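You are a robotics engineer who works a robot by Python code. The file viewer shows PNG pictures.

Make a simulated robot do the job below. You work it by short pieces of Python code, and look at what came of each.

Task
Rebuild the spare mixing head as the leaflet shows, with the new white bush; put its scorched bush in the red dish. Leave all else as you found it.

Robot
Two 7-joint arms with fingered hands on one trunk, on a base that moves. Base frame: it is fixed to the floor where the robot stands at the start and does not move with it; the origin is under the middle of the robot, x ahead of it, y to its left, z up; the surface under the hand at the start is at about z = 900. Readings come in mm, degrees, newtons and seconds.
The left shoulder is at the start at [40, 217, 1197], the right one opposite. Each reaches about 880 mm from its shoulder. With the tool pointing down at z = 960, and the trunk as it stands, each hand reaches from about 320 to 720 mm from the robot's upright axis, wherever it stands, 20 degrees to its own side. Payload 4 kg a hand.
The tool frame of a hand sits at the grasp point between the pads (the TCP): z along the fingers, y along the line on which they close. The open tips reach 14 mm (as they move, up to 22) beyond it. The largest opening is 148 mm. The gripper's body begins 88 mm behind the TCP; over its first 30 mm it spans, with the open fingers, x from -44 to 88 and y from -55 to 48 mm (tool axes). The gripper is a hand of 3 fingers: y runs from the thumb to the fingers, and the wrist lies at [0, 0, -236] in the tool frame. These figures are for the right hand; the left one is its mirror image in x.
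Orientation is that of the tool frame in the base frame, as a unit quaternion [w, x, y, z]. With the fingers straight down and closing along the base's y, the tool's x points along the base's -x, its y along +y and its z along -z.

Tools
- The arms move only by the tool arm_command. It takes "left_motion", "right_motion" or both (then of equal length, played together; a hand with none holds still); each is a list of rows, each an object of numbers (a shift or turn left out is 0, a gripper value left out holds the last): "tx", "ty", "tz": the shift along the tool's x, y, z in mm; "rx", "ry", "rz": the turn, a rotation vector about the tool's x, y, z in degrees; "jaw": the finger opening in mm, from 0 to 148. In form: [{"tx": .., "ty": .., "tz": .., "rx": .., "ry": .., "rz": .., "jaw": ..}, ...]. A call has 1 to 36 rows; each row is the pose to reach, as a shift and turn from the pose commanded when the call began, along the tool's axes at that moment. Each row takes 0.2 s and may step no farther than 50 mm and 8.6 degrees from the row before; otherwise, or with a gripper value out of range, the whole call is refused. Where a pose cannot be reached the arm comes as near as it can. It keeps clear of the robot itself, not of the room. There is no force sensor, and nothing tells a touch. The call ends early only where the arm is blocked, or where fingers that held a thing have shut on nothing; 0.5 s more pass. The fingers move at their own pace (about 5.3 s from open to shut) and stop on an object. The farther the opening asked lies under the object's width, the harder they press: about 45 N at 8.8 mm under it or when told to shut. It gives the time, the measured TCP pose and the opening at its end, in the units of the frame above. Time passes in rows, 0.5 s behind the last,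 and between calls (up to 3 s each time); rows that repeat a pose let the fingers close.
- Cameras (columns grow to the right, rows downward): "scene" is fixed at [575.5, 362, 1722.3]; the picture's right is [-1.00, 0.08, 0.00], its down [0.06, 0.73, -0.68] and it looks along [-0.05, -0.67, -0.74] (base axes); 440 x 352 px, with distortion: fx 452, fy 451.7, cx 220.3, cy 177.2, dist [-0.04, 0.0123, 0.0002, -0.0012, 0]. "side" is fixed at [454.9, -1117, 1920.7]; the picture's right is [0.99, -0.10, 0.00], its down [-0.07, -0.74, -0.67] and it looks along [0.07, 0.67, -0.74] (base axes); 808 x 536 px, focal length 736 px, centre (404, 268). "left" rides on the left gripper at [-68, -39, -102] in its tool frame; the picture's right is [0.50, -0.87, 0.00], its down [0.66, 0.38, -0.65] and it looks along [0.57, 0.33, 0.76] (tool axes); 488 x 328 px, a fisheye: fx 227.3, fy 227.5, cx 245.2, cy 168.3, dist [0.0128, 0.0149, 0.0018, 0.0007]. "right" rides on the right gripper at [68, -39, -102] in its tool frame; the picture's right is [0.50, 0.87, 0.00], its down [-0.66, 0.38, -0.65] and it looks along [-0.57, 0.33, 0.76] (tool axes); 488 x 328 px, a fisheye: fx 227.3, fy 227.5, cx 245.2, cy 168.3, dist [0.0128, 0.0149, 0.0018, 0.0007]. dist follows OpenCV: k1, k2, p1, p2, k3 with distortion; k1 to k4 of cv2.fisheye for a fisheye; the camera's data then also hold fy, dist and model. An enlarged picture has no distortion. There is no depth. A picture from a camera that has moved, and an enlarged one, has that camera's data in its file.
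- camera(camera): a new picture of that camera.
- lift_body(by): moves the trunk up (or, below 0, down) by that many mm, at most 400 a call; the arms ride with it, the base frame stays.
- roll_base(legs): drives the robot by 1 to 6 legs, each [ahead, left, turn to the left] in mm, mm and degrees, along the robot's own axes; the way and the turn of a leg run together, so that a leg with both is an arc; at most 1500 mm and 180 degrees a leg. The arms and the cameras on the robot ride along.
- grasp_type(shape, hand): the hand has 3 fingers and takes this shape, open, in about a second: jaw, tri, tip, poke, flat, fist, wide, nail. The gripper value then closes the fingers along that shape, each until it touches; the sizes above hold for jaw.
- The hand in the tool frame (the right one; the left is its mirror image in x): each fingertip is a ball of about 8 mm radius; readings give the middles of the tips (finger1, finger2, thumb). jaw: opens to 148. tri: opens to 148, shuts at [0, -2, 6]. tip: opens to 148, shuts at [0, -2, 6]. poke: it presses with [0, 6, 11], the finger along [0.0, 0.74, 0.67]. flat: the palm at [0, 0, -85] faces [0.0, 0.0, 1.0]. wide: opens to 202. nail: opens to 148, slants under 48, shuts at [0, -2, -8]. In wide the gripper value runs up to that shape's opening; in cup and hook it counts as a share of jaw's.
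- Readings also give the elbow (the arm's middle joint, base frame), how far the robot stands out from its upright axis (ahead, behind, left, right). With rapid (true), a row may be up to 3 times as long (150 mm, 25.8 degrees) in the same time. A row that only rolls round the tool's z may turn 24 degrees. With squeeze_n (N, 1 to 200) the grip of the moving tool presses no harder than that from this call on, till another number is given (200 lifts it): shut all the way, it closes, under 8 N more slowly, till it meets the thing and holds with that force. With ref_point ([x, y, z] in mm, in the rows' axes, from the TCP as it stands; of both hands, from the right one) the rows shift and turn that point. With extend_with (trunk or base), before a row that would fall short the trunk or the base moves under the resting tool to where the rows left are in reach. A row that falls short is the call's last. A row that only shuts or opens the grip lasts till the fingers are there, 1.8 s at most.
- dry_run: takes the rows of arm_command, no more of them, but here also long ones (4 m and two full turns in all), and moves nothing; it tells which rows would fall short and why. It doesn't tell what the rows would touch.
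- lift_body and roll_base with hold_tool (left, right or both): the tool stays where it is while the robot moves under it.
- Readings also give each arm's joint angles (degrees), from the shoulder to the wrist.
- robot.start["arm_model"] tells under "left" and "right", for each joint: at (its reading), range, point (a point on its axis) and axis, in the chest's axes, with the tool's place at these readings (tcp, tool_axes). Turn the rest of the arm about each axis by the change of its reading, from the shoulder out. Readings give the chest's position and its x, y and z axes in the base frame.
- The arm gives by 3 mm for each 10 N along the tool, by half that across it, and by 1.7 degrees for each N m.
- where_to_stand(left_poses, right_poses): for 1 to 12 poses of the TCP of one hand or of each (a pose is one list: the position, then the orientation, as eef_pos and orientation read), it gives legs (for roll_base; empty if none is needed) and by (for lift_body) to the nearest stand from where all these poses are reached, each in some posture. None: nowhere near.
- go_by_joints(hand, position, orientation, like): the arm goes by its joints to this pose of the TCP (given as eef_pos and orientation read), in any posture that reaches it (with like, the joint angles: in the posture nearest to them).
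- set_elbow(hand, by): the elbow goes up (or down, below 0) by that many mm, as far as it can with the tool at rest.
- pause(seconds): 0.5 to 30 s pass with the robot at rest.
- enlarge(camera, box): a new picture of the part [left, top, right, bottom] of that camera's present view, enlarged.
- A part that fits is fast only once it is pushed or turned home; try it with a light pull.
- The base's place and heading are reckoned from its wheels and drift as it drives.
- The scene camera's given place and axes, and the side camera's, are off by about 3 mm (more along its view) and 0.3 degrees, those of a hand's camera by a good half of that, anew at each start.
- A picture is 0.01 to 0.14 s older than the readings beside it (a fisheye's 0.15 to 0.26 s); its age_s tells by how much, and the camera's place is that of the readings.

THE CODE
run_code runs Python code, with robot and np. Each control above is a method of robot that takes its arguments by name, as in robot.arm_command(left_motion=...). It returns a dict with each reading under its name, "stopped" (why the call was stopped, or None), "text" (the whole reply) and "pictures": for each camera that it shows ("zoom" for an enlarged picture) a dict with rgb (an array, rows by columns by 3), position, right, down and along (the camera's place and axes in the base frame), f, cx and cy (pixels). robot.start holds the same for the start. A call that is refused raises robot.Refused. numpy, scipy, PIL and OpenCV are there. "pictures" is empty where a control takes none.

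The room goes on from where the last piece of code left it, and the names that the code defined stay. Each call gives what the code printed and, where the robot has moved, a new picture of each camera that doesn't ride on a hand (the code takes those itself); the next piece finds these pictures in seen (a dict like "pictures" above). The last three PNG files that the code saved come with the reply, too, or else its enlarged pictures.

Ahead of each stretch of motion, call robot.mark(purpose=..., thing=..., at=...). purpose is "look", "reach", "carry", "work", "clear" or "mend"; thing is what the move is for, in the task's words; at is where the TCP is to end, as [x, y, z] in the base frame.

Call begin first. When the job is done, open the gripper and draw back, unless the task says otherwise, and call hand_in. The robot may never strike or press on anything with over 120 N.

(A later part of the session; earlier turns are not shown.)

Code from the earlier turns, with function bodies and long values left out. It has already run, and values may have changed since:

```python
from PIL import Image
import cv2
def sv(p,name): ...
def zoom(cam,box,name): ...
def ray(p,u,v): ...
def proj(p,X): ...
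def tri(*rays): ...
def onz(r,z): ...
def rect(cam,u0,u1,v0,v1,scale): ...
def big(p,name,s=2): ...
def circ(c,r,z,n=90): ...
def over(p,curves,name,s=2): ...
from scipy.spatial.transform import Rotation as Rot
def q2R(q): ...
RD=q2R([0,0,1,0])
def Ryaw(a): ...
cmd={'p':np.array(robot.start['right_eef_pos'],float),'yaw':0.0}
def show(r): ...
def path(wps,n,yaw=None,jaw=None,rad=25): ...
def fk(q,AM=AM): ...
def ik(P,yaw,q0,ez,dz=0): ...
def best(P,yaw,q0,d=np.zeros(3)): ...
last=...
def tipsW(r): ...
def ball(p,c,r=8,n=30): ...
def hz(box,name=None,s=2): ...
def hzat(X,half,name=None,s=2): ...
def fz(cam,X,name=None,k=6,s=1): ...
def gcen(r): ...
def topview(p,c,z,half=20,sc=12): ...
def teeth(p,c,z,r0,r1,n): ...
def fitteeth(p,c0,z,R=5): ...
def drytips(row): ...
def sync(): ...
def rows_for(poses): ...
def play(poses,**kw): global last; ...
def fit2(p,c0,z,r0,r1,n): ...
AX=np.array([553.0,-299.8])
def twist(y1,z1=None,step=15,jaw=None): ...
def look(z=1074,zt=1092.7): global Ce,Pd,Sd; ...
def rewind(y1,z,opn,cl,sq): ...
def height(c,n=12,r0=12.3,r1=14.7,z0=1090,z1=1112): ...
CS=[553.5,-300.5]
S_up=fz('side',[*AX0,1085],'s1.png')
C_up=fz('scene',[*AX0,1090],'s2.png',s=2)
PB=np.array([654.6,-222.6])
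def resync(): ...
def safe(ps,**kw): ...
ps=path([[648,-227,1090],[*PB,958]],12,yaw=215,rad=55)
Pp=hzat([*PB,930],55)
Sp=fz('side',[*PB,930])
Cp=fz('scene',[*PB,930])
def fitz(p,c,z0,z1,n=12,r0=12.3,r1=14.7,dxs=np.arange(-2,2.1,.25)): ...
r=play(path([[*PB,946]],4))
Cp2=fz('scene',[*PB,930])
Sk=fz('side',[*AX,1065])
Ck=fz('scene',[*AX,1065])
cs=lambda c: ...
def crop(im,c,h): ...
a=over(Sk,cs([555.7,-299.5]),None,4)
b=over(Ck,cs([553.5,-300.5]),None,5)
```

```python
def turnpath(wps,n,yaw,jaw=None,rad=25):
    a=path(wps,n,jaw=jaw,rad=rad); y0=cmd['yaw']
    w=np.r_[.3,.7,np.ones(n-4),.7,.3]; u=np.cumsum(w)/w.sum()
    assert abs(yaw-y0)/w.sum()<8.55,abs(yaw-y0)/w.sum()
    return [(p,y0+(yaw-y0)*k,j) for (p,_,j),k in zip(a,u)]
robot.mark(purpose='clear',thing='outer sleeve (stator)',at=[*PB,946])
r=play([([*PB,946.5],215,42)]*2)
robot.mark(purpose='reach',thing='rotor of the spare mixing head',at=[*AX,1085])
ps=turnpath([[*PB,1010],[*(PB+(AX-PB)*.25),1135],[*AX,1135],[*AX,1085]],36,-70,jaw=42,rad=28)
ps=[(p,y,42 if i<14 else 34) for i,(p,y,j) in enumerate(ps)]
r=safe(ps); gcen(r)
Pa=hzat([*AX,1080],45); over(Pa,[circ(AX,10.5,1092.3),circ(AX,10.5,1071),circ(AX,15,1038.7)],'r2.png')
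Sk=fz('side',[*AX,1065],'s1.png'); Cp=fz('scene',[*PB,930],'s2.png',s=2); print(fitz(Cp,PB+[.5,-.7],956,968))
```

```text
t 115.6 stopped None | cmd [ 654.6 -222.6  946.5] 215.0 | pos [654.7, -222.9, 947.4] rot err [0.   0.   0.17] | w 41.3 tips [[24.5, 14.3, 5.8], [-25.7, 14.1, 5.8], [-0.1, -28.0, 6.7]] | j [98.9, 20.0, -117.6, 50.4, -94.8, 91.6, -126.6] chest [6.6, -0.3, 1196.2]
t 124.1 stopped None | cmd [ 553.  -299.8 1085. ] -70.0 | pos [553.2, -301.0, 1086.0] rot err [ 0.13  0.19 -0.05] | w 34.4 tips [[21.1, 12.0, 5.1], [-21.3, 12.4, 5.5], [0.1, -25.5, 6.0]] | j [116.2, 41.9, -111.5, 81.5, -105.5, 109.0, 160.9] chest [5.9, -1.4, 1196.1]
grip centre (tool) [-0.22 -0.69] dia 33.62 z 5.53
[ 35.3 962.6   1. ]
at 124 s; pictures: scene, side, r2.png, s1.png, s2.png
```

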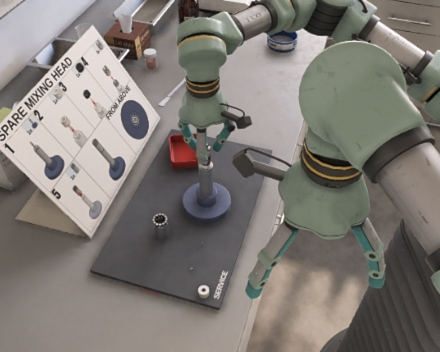

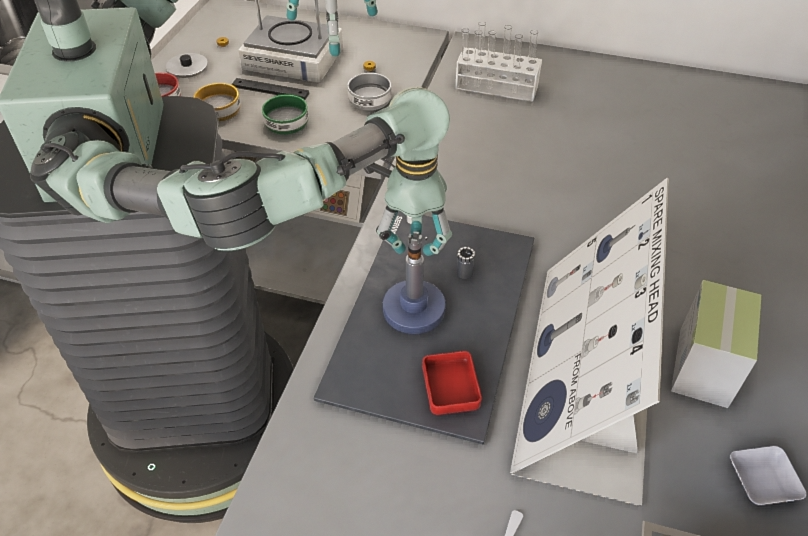

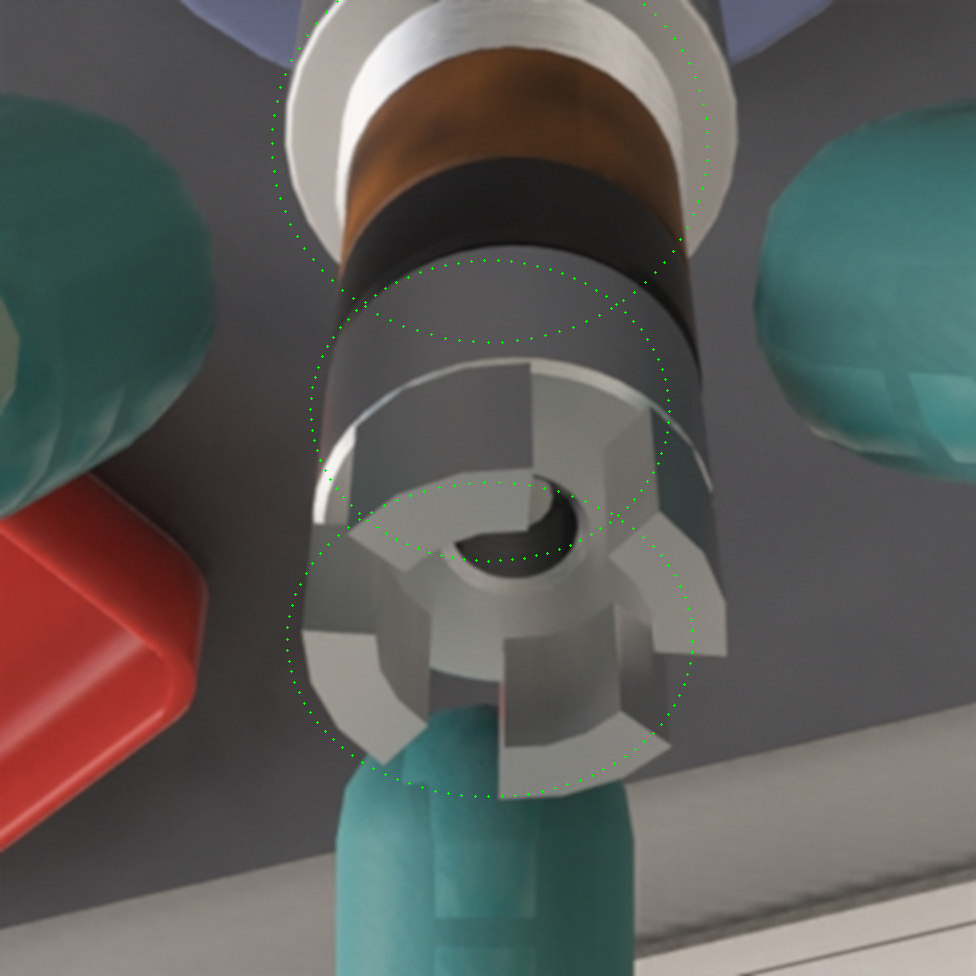

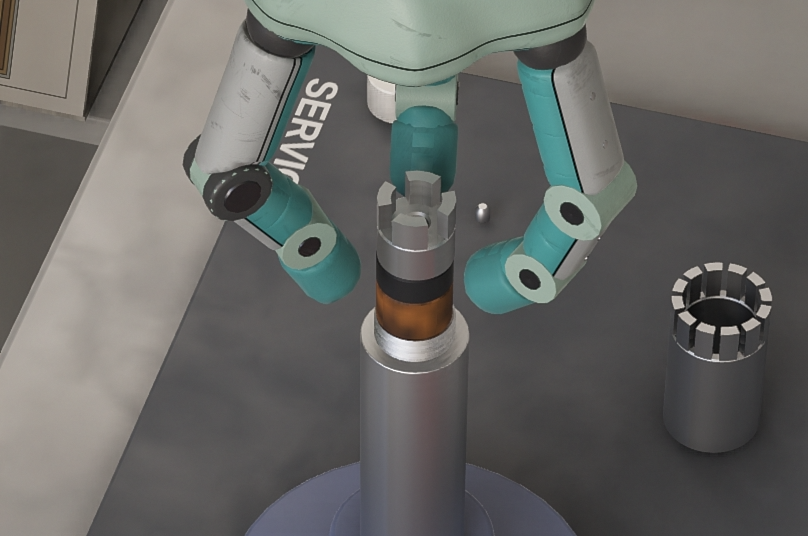

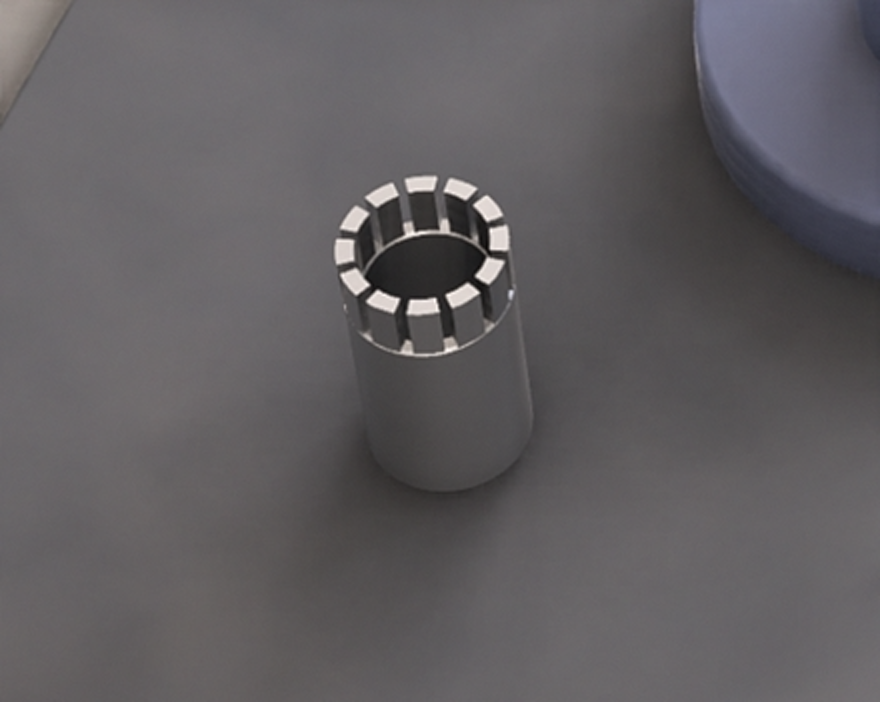

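```python
AX=np.array([553.2,-299.4])
r=play([([*AX,1085.5],-70,9)]*2,squeeze_n=16); gcen(r)
def rphase(p,c,z,R=3):
    b=max((teeth(p,[c[0]+dx,c[1]+dy],z,7.3,10,4)[1],dx,dy) for dx in np.arange(-R,R+.1,.5) for dy in np.arange(-R,R+.1,.5))
    return np.round([c[0]+b[1],c[1]+b[2]],1),teeth(p,[c[0]+b[1],c[1]+b[2]],z,7.3,10,4)
Pb=hzat([*AX,1080],45,'r1.png'); Sk0=fz('side',[*AX,1065])
robot.mark(purpose='work',thing='rotor: unscrew it',at=[*AX,1086])
r=play(twist(-25,1085.5,8)); gcen(r)
Pd=hzat([*AX,1080],45,'r2.png'); Sk=fz('side',[*AX,1065]); Ck=fz('scene',[*AX,1065],'s2.png',s=2)
Image.fromarray(np.hstack([Sk0['rgb'][:,200:650],Sk['rgb'][:,200:650]])).resize((1800,1072)).save('s1.png')
print(rphase(Ck,CS,1092.3))
```

```text
t 125.8 stopped None | cmd [ 553.2 -299.4 1085.5] -70.0 | pos [552.9, -299.6, 1084.6] rot err [ 0.2   0.28 -0.05] | w 18.6 tips [[13.7, 8.5, 4.4], [-12.0, 8.9, 5.1], [-0.2, -16.0, 3.9]] | j [116.1, 41.8, -111.5, 81.3, -105.5, 109.0, 160.8] chest [6.1, -1.5, 1196.1]
grip centre (tool) [ 0.71 -0.32] dia 15.41 z 4.47
t 127.9 stopped None | cmd [ 553.2 -299.4 1085.5] -25.0 | pos [555.8, -300.3, 1085.0] rot err [-0.09  0.14 -0.07] | w 18.1 tips [[16.0, 7.7, 5.6], [-9.8, 8.1, 4.4], [0.5, -14.2, 5.4]] | j [117.5, 41.3, -113.8, 81.4, -103.7, 107.2, 116.5] chest [7.4, -2.6, 1197.9]
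grip centre (tool) [2.98 0.48] dia 13.77 z 5.13
(array([ 553. , -299.5]), (14.3, np.float64(26.0)))
at 128 s; pictures: scene, side, r2.png, s2.png, s1.png
```

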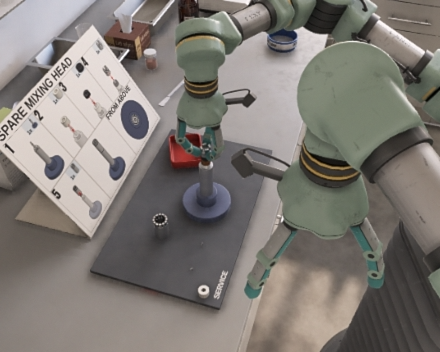

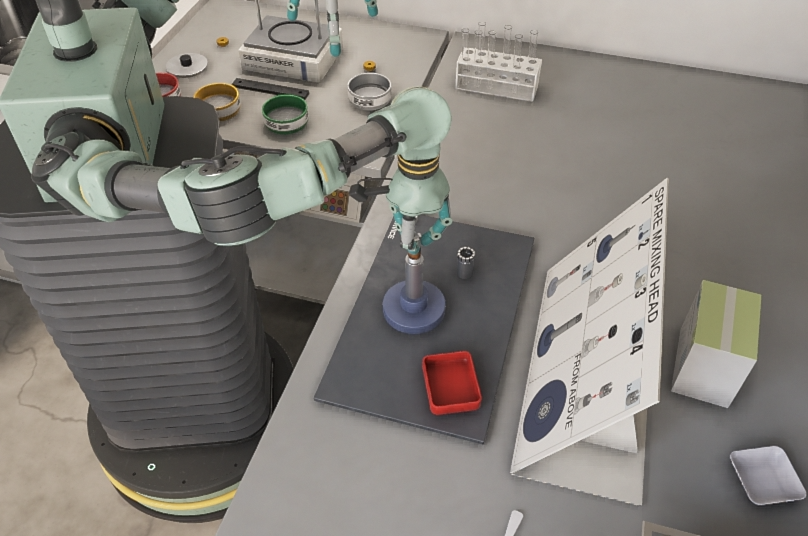

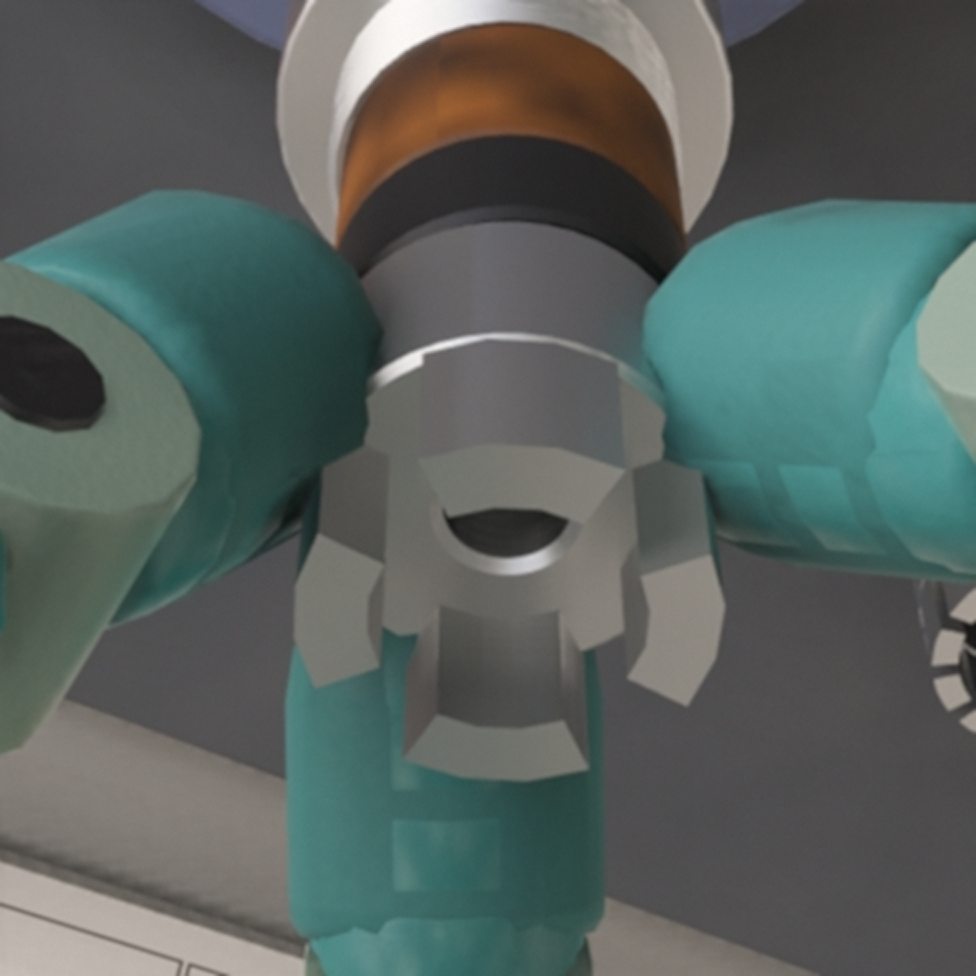

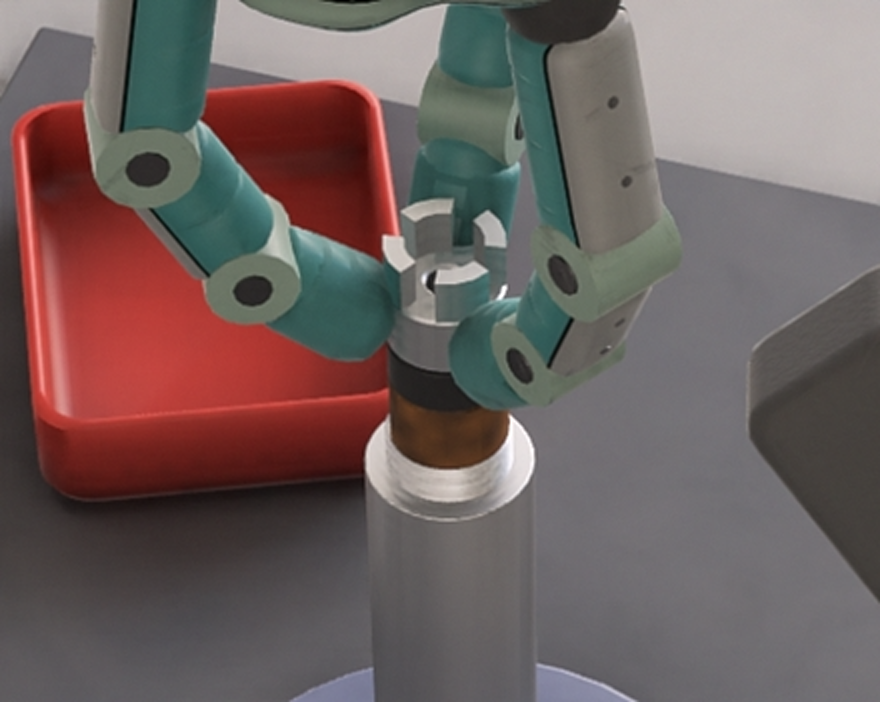

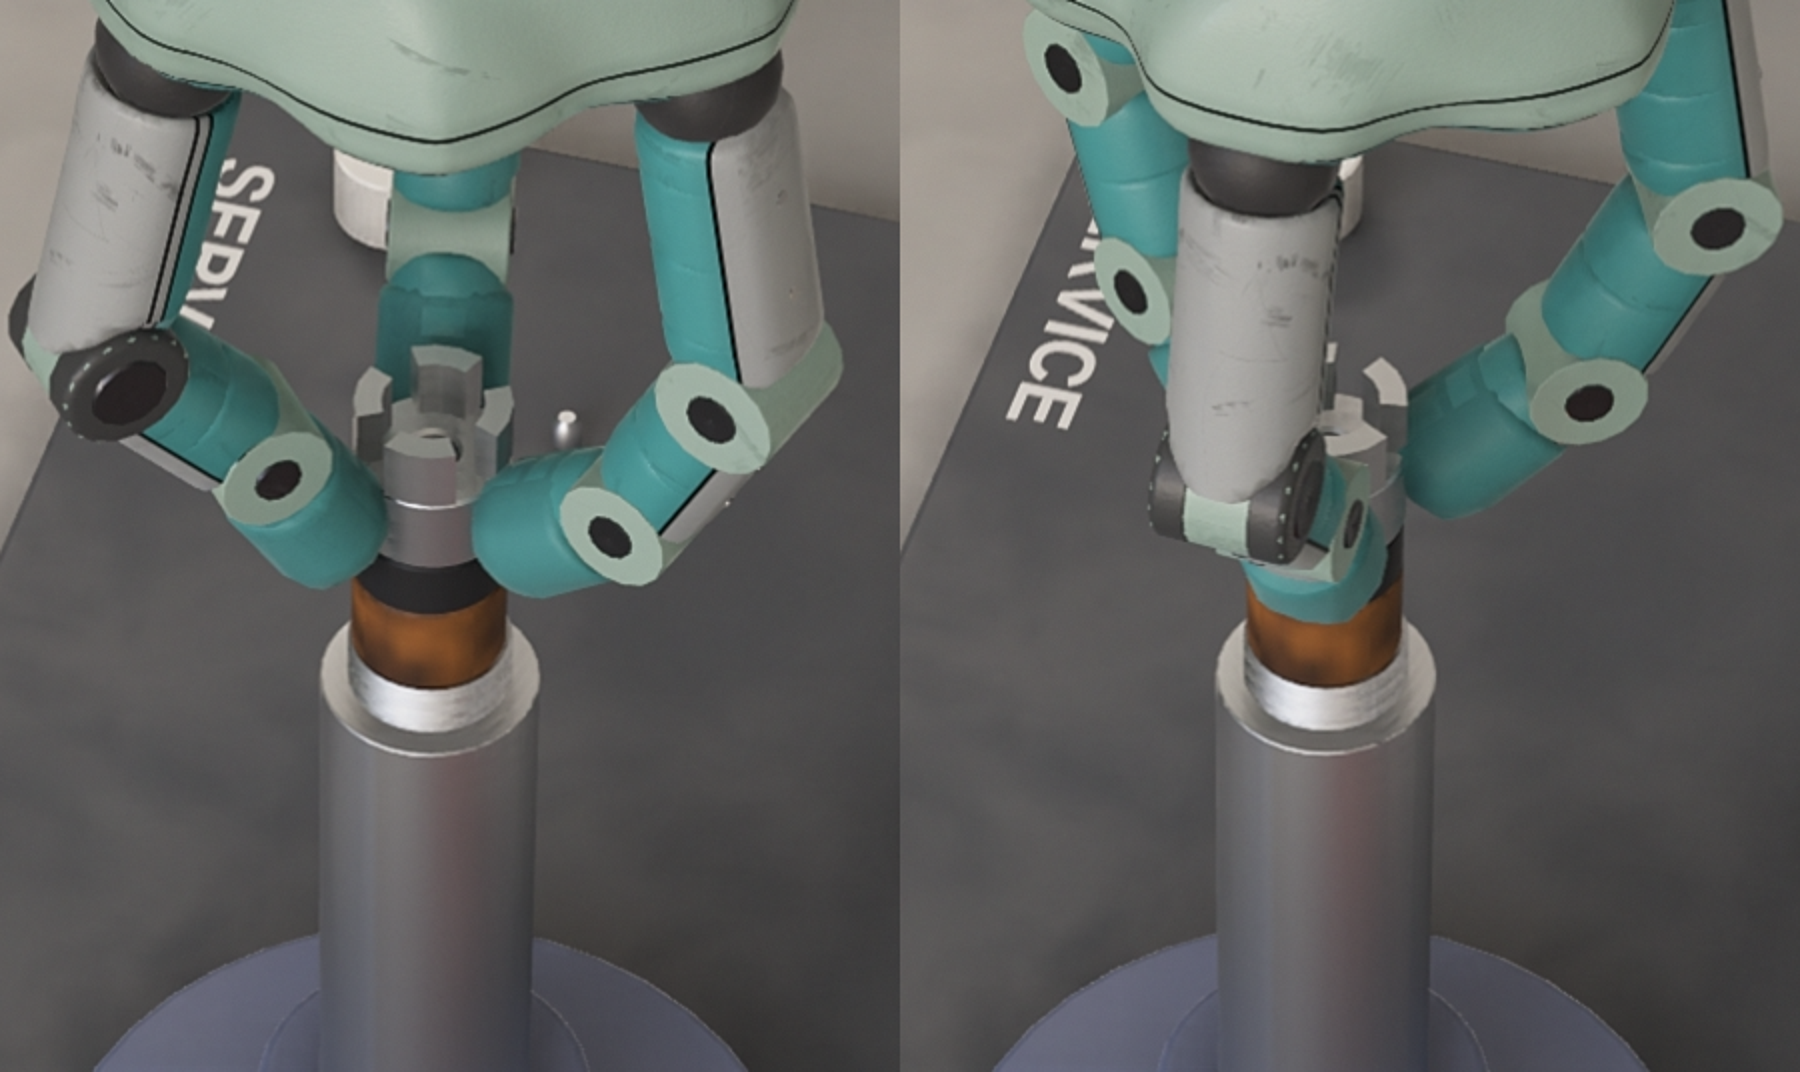

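```python
def look2(z=1080):
    global Pd,Sk,Ck
    Pd=hzat([*AX,z],45,'r2.png'); Sk=fz('side',[553,-300,1065]); Ck=fz('scene',[553,-300,1065])
    a=over(Sk,[circ([555.7,-299.5],15,1039)],None,3); b=over(Ck,[circ([553.5,-300.5],15,1038.5)],None,4)
    Image.fromarray(np.hstack([crop(a,proj(Sk,[555.7,-299.5,1072])*3,450),crop(b,proj(Ck,[553.5,-300.5,1072])*4,450)])).save('t1.png')
r=play(twist(50,1086,12),squeeze_n=9); g=gcen(r)
if np.linalg.norm(g)<2.5 and r['right_grip_width']>15:
    r=play(twist(250,1088,18)); gcen(r)
look2()
```

```text
t 130.3 stopped None | cmd [ 553.2 -299.4 1086. ] 50.0 | pos [555.3, -302.2, 1086.1] rot err [-0.21 -0.1  -0.2 ] | w 18.1 tips [[15.0, 6.8, 5.4], [-14.8, 1.3, 4.6], [0.1, -12.4, 4.1]] | j [120.3, 40.3, -118.8, 81.3, -99.4, 103.7, 42.1] chest [7.0, -3.0, 1197.6]
grip centre (tool) [0.33 2.8 ] dia 14.41 z 4.7
at 130 s; pictures: scene, side, r2.png, t1.png
```

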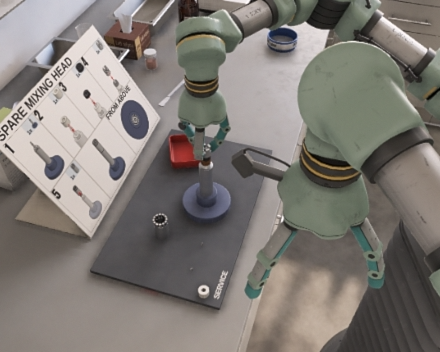

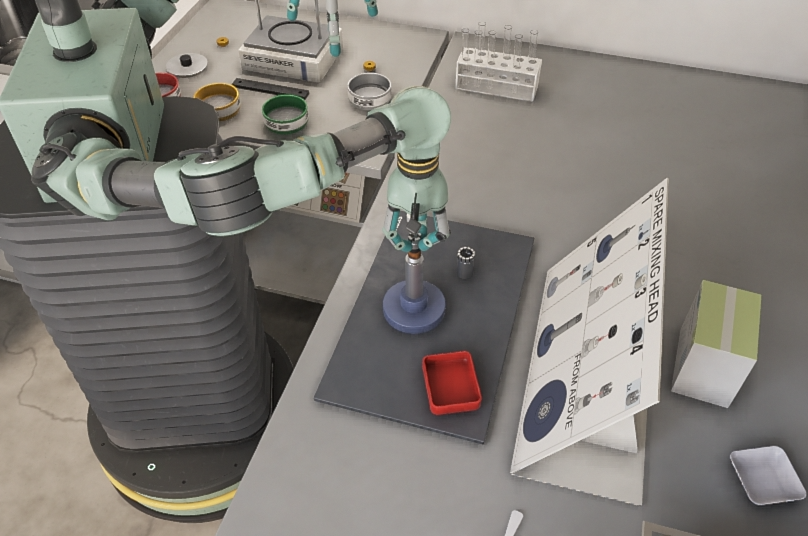

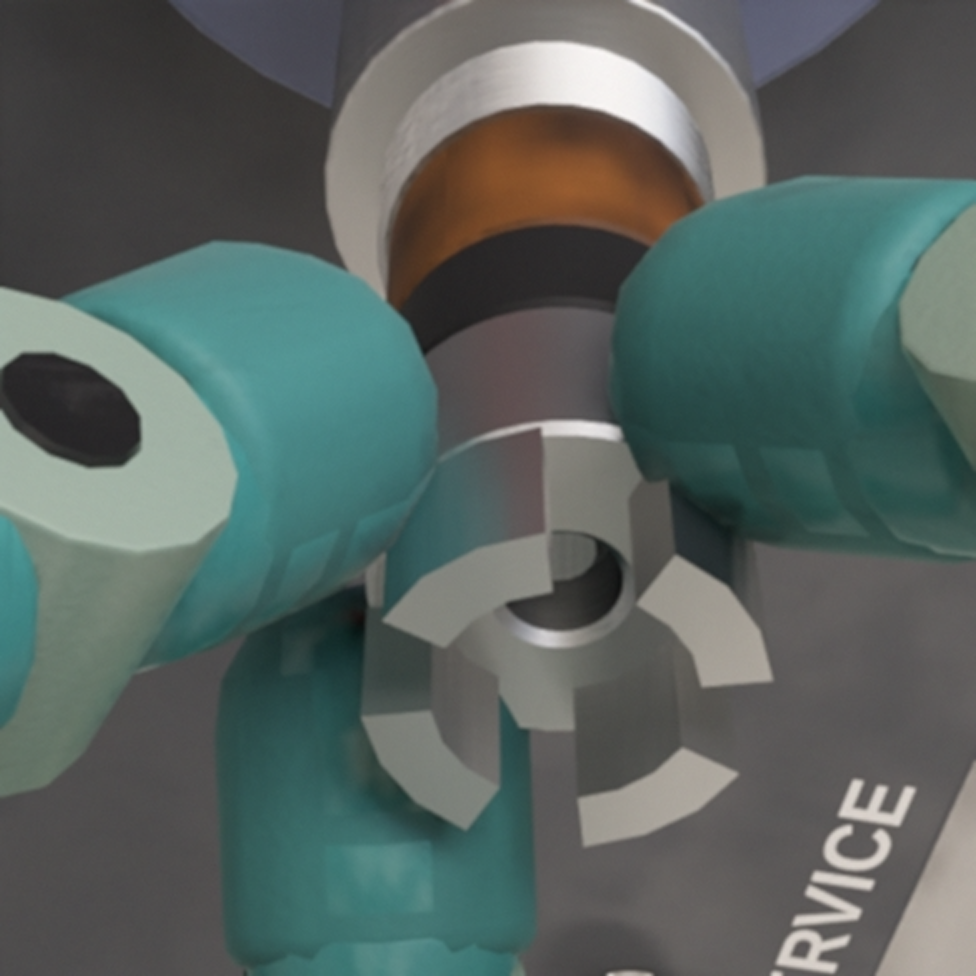

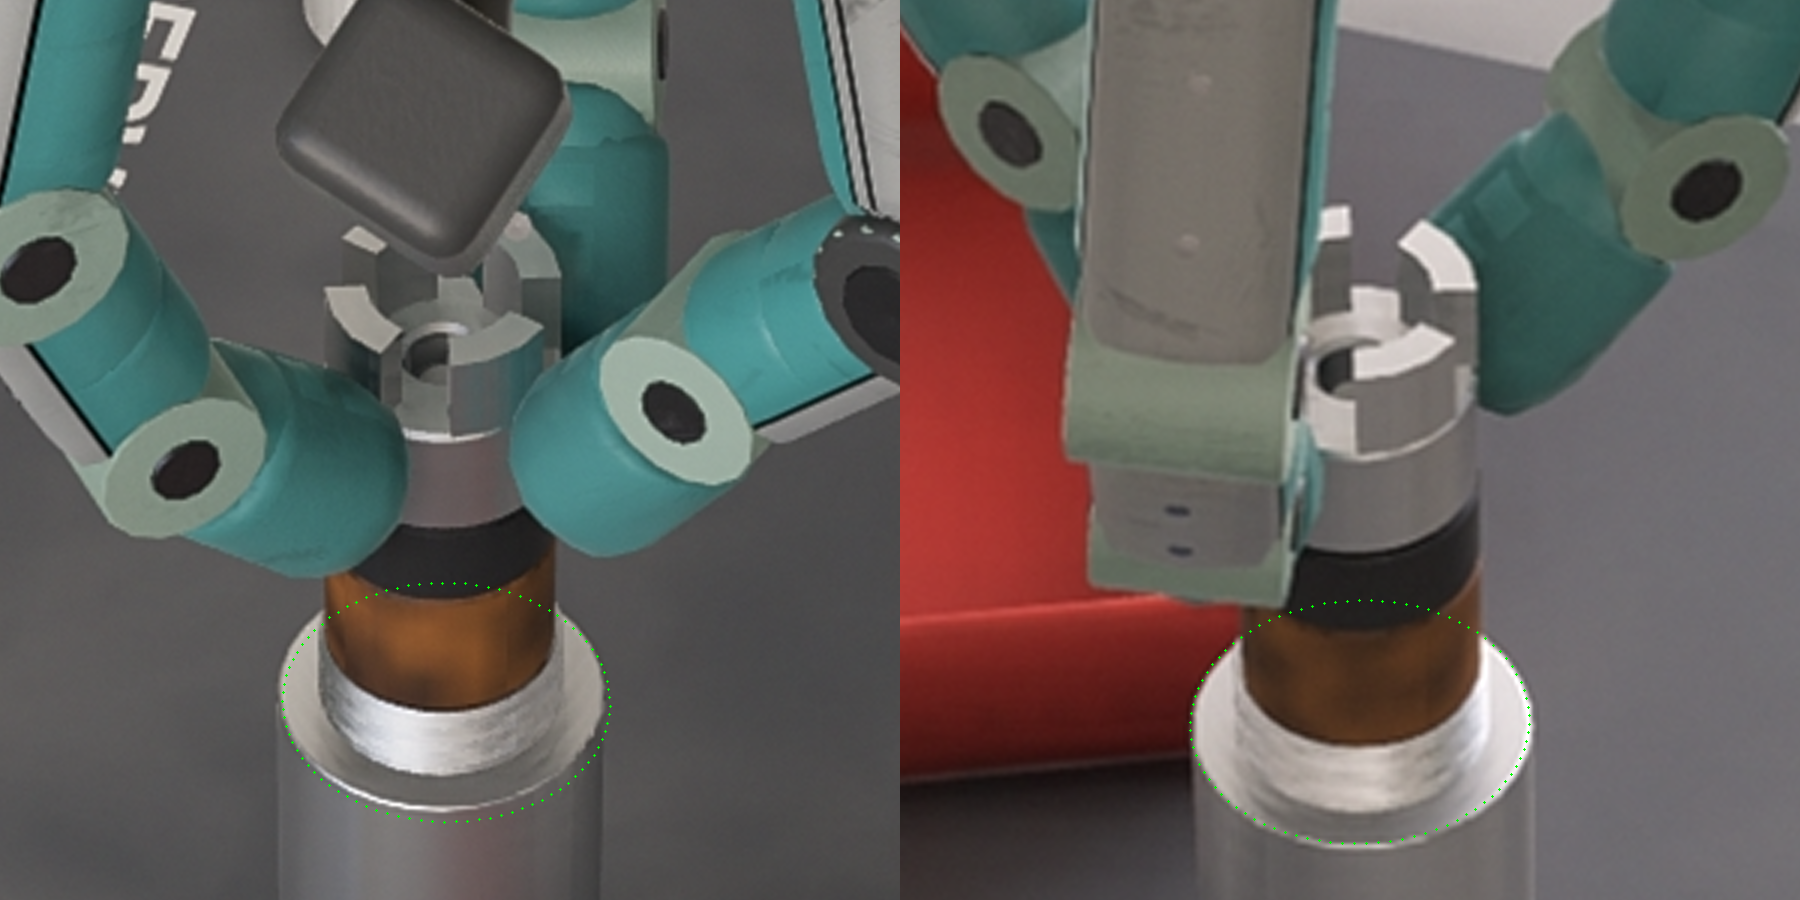

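```python
robot.mark(purpose='mend',thing='rotor: let go to grip it square again',at=[*AX,1086])
r=play([([*AX,1086],50,32)]*2); gcen(r); look2()
def profile(p,c,r,az,z0=1030,z1=1098):
    zs=np.arange(z0,z1,.1); a=np.radians(np.array(az))
    P=np.stack([c[0]+r*np.cos(a)[None,:]+0*zs[:,None],c[1]+r*np.sin(a)[None,:]+0*zs[:,None],zs[:,None]+0*a[None,:]],-1)
    m=proj(p,P).astype(np.float32)-.5
    return zs,cv2.remap(p['rgb'].astype(np.float32),m[...,0],m[...,1],cv2.INTER_CUBIC).mean(1)
from scipy.ndimage import gaussian_filter1d
from scipy.signal import find_peaks
def edges(p,c,az0,r=10.5,th=.7):
    zs,g=profile(p,c,r,az0+np.arange(-14,15,2)); d=gaussian_filter1d(g.mean(1),2.5,order=1)
    i,_=find_peaks(abs(d),height=th); return [(round(float(zs[k]),1),int(round(d[k]*10))) for k in i]
SS=[555.7,-299.5]
print('side home',edges(S_up,SS,263)); print('side now ',edges(Sk,SS,263))
print('scene home',edges(C_up,CS,120)); print('scene now ',edges(Ck,CS,120))
print(rphase(Pd,AX,1092.3))
```

```text
t 132.3 stopped None | cmd [ 553.2 -299.4 1086. ] 50.0 | pos [552.5, -300.3, 1086.7] rot err [ 0.   0.  -0.2] | w 32.4 tips [[21.0, 11.6, 6.1], [-20.8, 12.1, 6.2], [-0.4, -23.5, 6.0]] | j [120.2, 40.4, -118.7, 81.6, -99.2, 103.7, 42.4] chest [6.0, -0.4, 1195.0]
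grip centre (tool) [-0.04  0.35] dia 31.71 z 6.1
side home [(1034.1, 137), (1034.8, -152), (1038.2, -8), (1039.1, 146), (1040.3, 9), (1041.2, -15), (1042.1, 8), (1044.1, -15), (1045.2, 9), (1046.5, 18), (1047.4, -218), (1048.3, 25), (1052.6, 7), (1062.3, -53), (1070.1, 11), (1071.3, 77), (1082.3, 144), (1083.0, -141), (1092.0, 39), (1094.8, 9), (1095.5, -43), (1096.2, 56), (1097.4, -38)]
side now  [(1034.4, 137), (1035.2, -153), (1036.1, 8), (1038.5, -7), (1039.5, 139), (1040.6, 19), (1041.4, -8), (1043.5, 9), (1045.5, -20), (1046.7, 24), (1047.8, -192), (1053.4, 7), (1061.5, -12), (1062.6, -45), (1070.5, 9), (1071.8, 87), (1082.8, 136), (1083.9, -119), (1090.3, -23), (1092.5, -14), (1095.3, 13), (1096.6, 61), (1097.6, -21)]
scene home [(1033.1, 36), (1034.3, -20), (1038.5, 31), (1039.5, -8), (1040.5, 9), (1041.5, -10), (1045.6, 24), (1046.7, -99), (1061.0, -23), (1069.0, 10), (1069.8, -14), (1070.8, 73), (1071.9, -8), (1081.9, 55), (1083.1, -20), (1086.2, -9), (1092.3, 20), (1093.2, 18), (1095.0, 19), (1097.2, -30)]
scene now  [(1033.0, 48), (1034.1, -21), (1038.4, 33), (1045.4, 22), (1046.5, -120), (1061.1, -15), (1069.8, -16), (1070.8, 72), (1071.9, -9), (1081.7, 53), (1082.6, -53), (1090.3, -9), (1091.4, 130), (1092.5, -10), (1095.9, -55)]
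(array([ 552.7, -298.9]), (30.5, np.float64(21.0)))
at 132 s; pictures: scene, side, r2.png, t1.png
```

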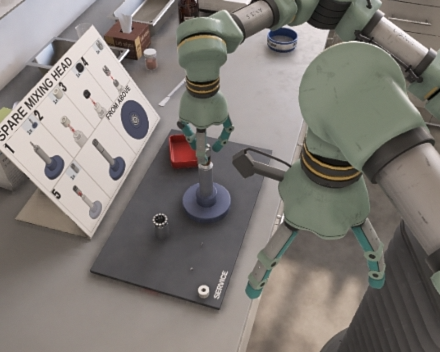

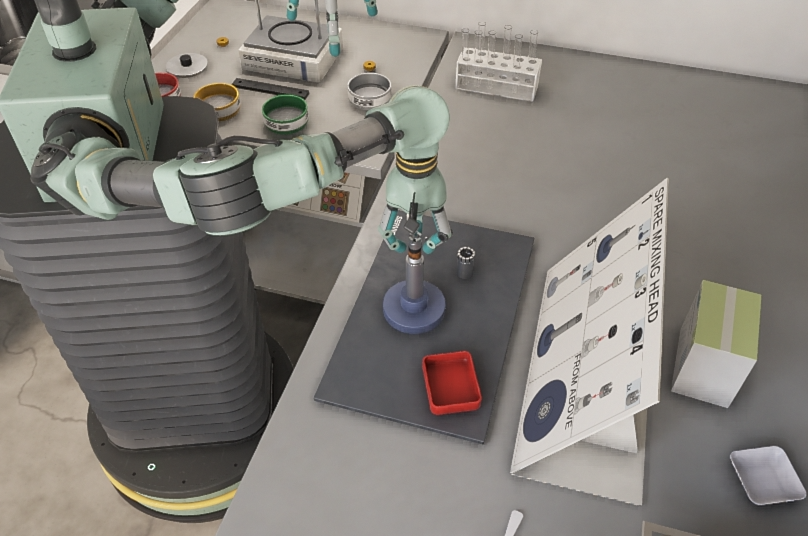

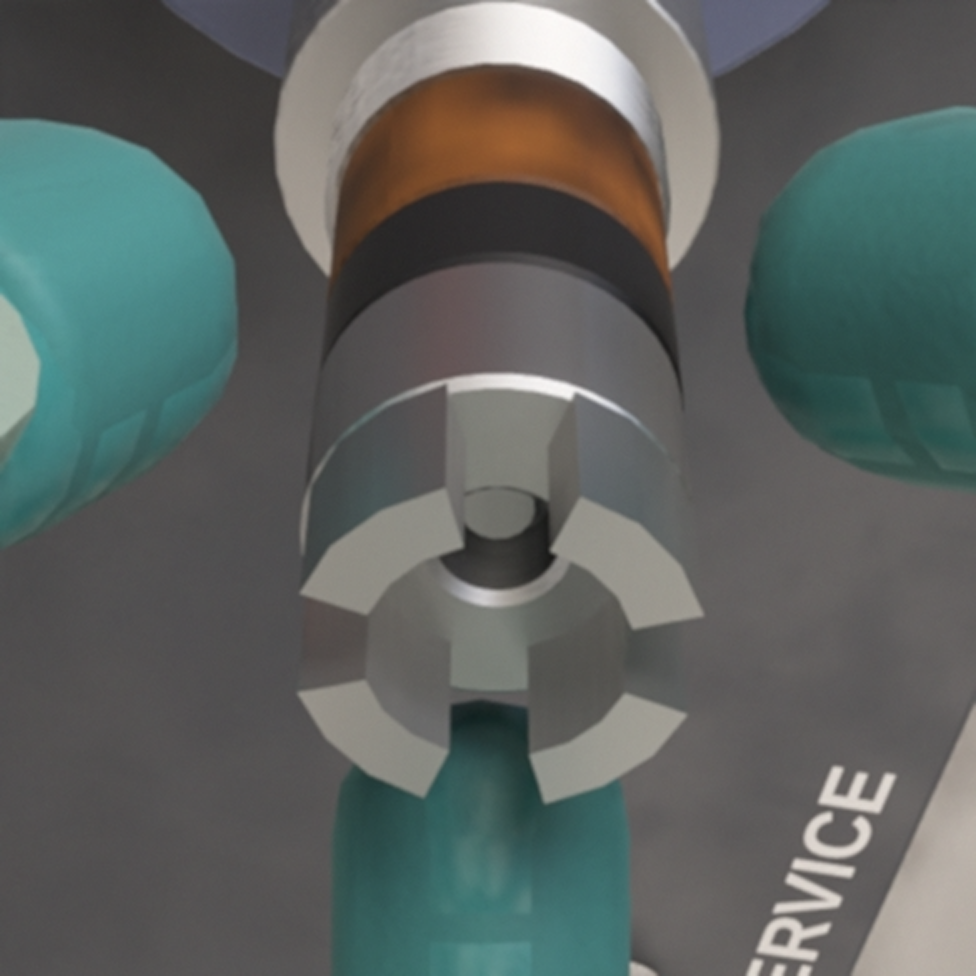

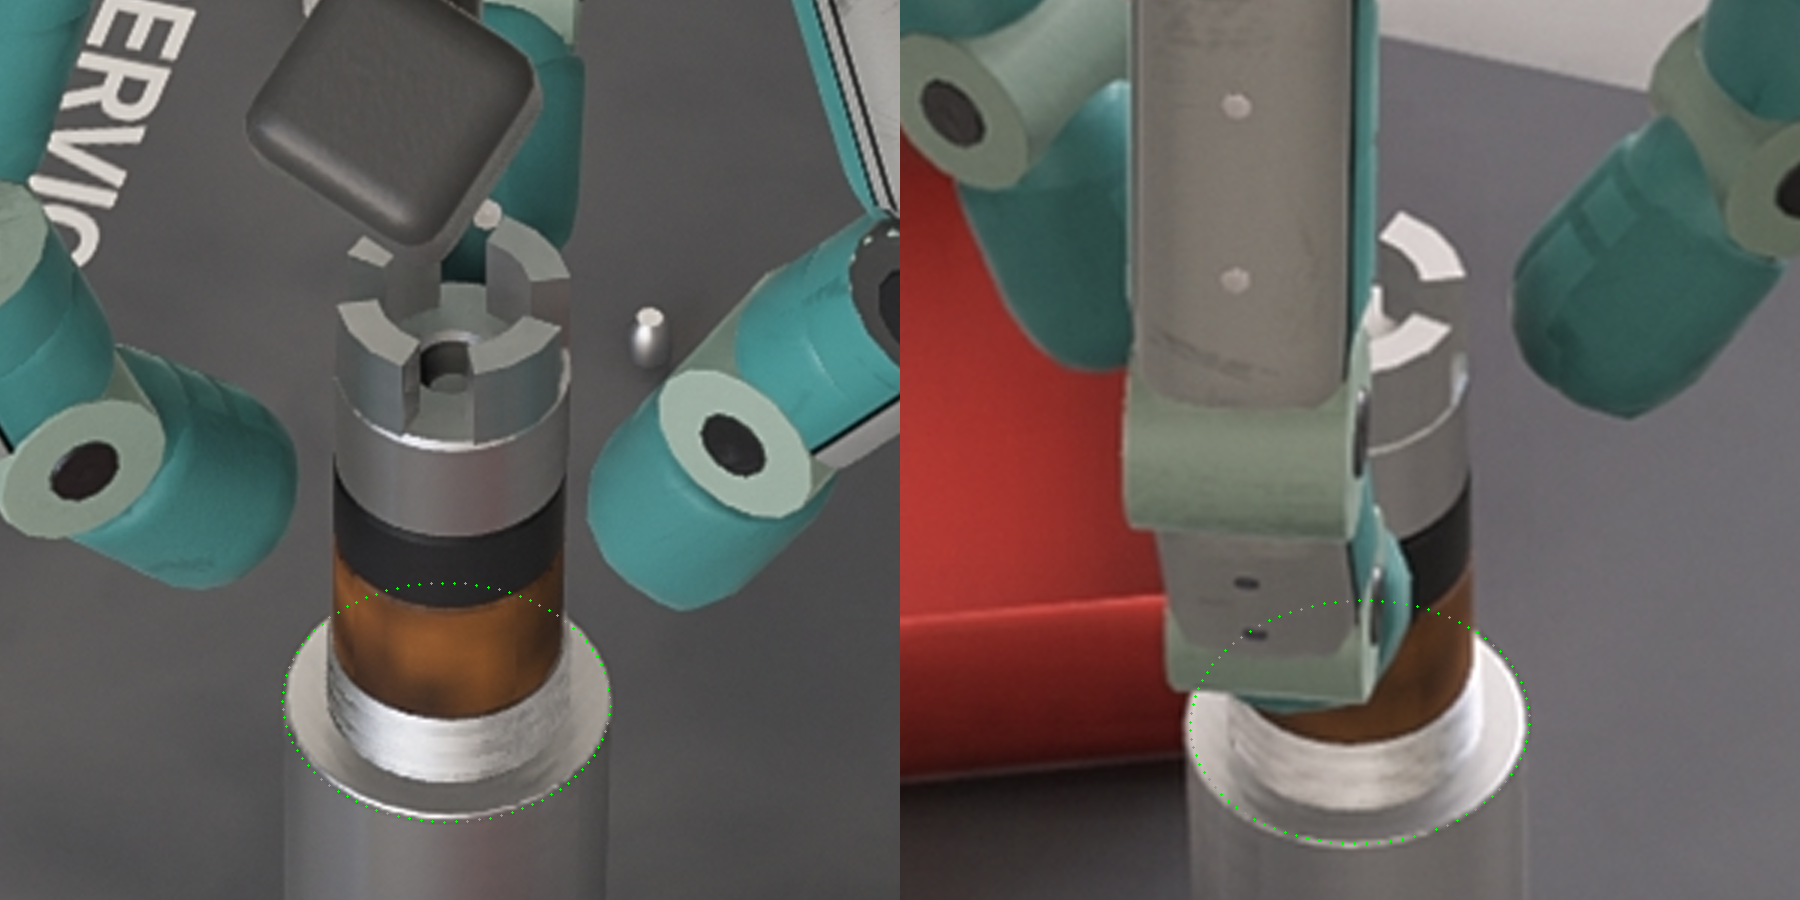

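```python
r=play([([*AX,1085.5],50,12)]*2,squeeze_n=8); gcen(r)
robot.mark(purpose='work',thing='rotor: unscrew it',at=[*AX,1087])
Pb=hzat([*AX,1080],45,'r1.png'); print(rphase(Pb,AX,1092.3))
r=play(twist(110,1085.7,12)); g=gcen(r); look2(); print(rphase(Pd,AX,1092.3))
```

```text
t 133.6 stopped None | cmd [ 553.2 -299.4 1085.5] 50.0 | pos [553.1, -300.7, 1085.4] rot err [ 0.    0.   -0.35] | w 18.5 tips [[14.1, 8.1, 5.3], [-13.4, 8.0, 4.6], [0.3, -15.9, 5.2]] | j [120.2, 40.4, -118.7, 81.7, -99.2, 103.6, 42.5] chest [6.2, -0.5, 1195.0]
grip centre (tool) [0.38 0.02] dia 15.84 z 5.03
(array([ 553.7, -297.9]), (31.0, np.float64(22.4)))
t 135.2 stopped None | cmd [ 553.2 -299.4 1085.7] 110.0 | pos [554.3, -300.1, 1086.1] rot err [-0.03  0.16 -0.05] | w 18.5 tips [[14.1, 8.1, 5.3], [-13.8, 8.6, 5.5], [1.1, -14.9, 4.7]] | j [120.9, 39.9, -120.3, 81.1, -97.5, 102.5, -17.9] chest [5.8, -0.3, 1195.0]
grip centre (tool) [0.02 0.89] dia 15.65 z 5.17
(array([ 551.2, -297.9]), (0.3, np.float64(21.0)))
at 135 s; pictures: scene, side, r1.png, r2.png, t1.png
```

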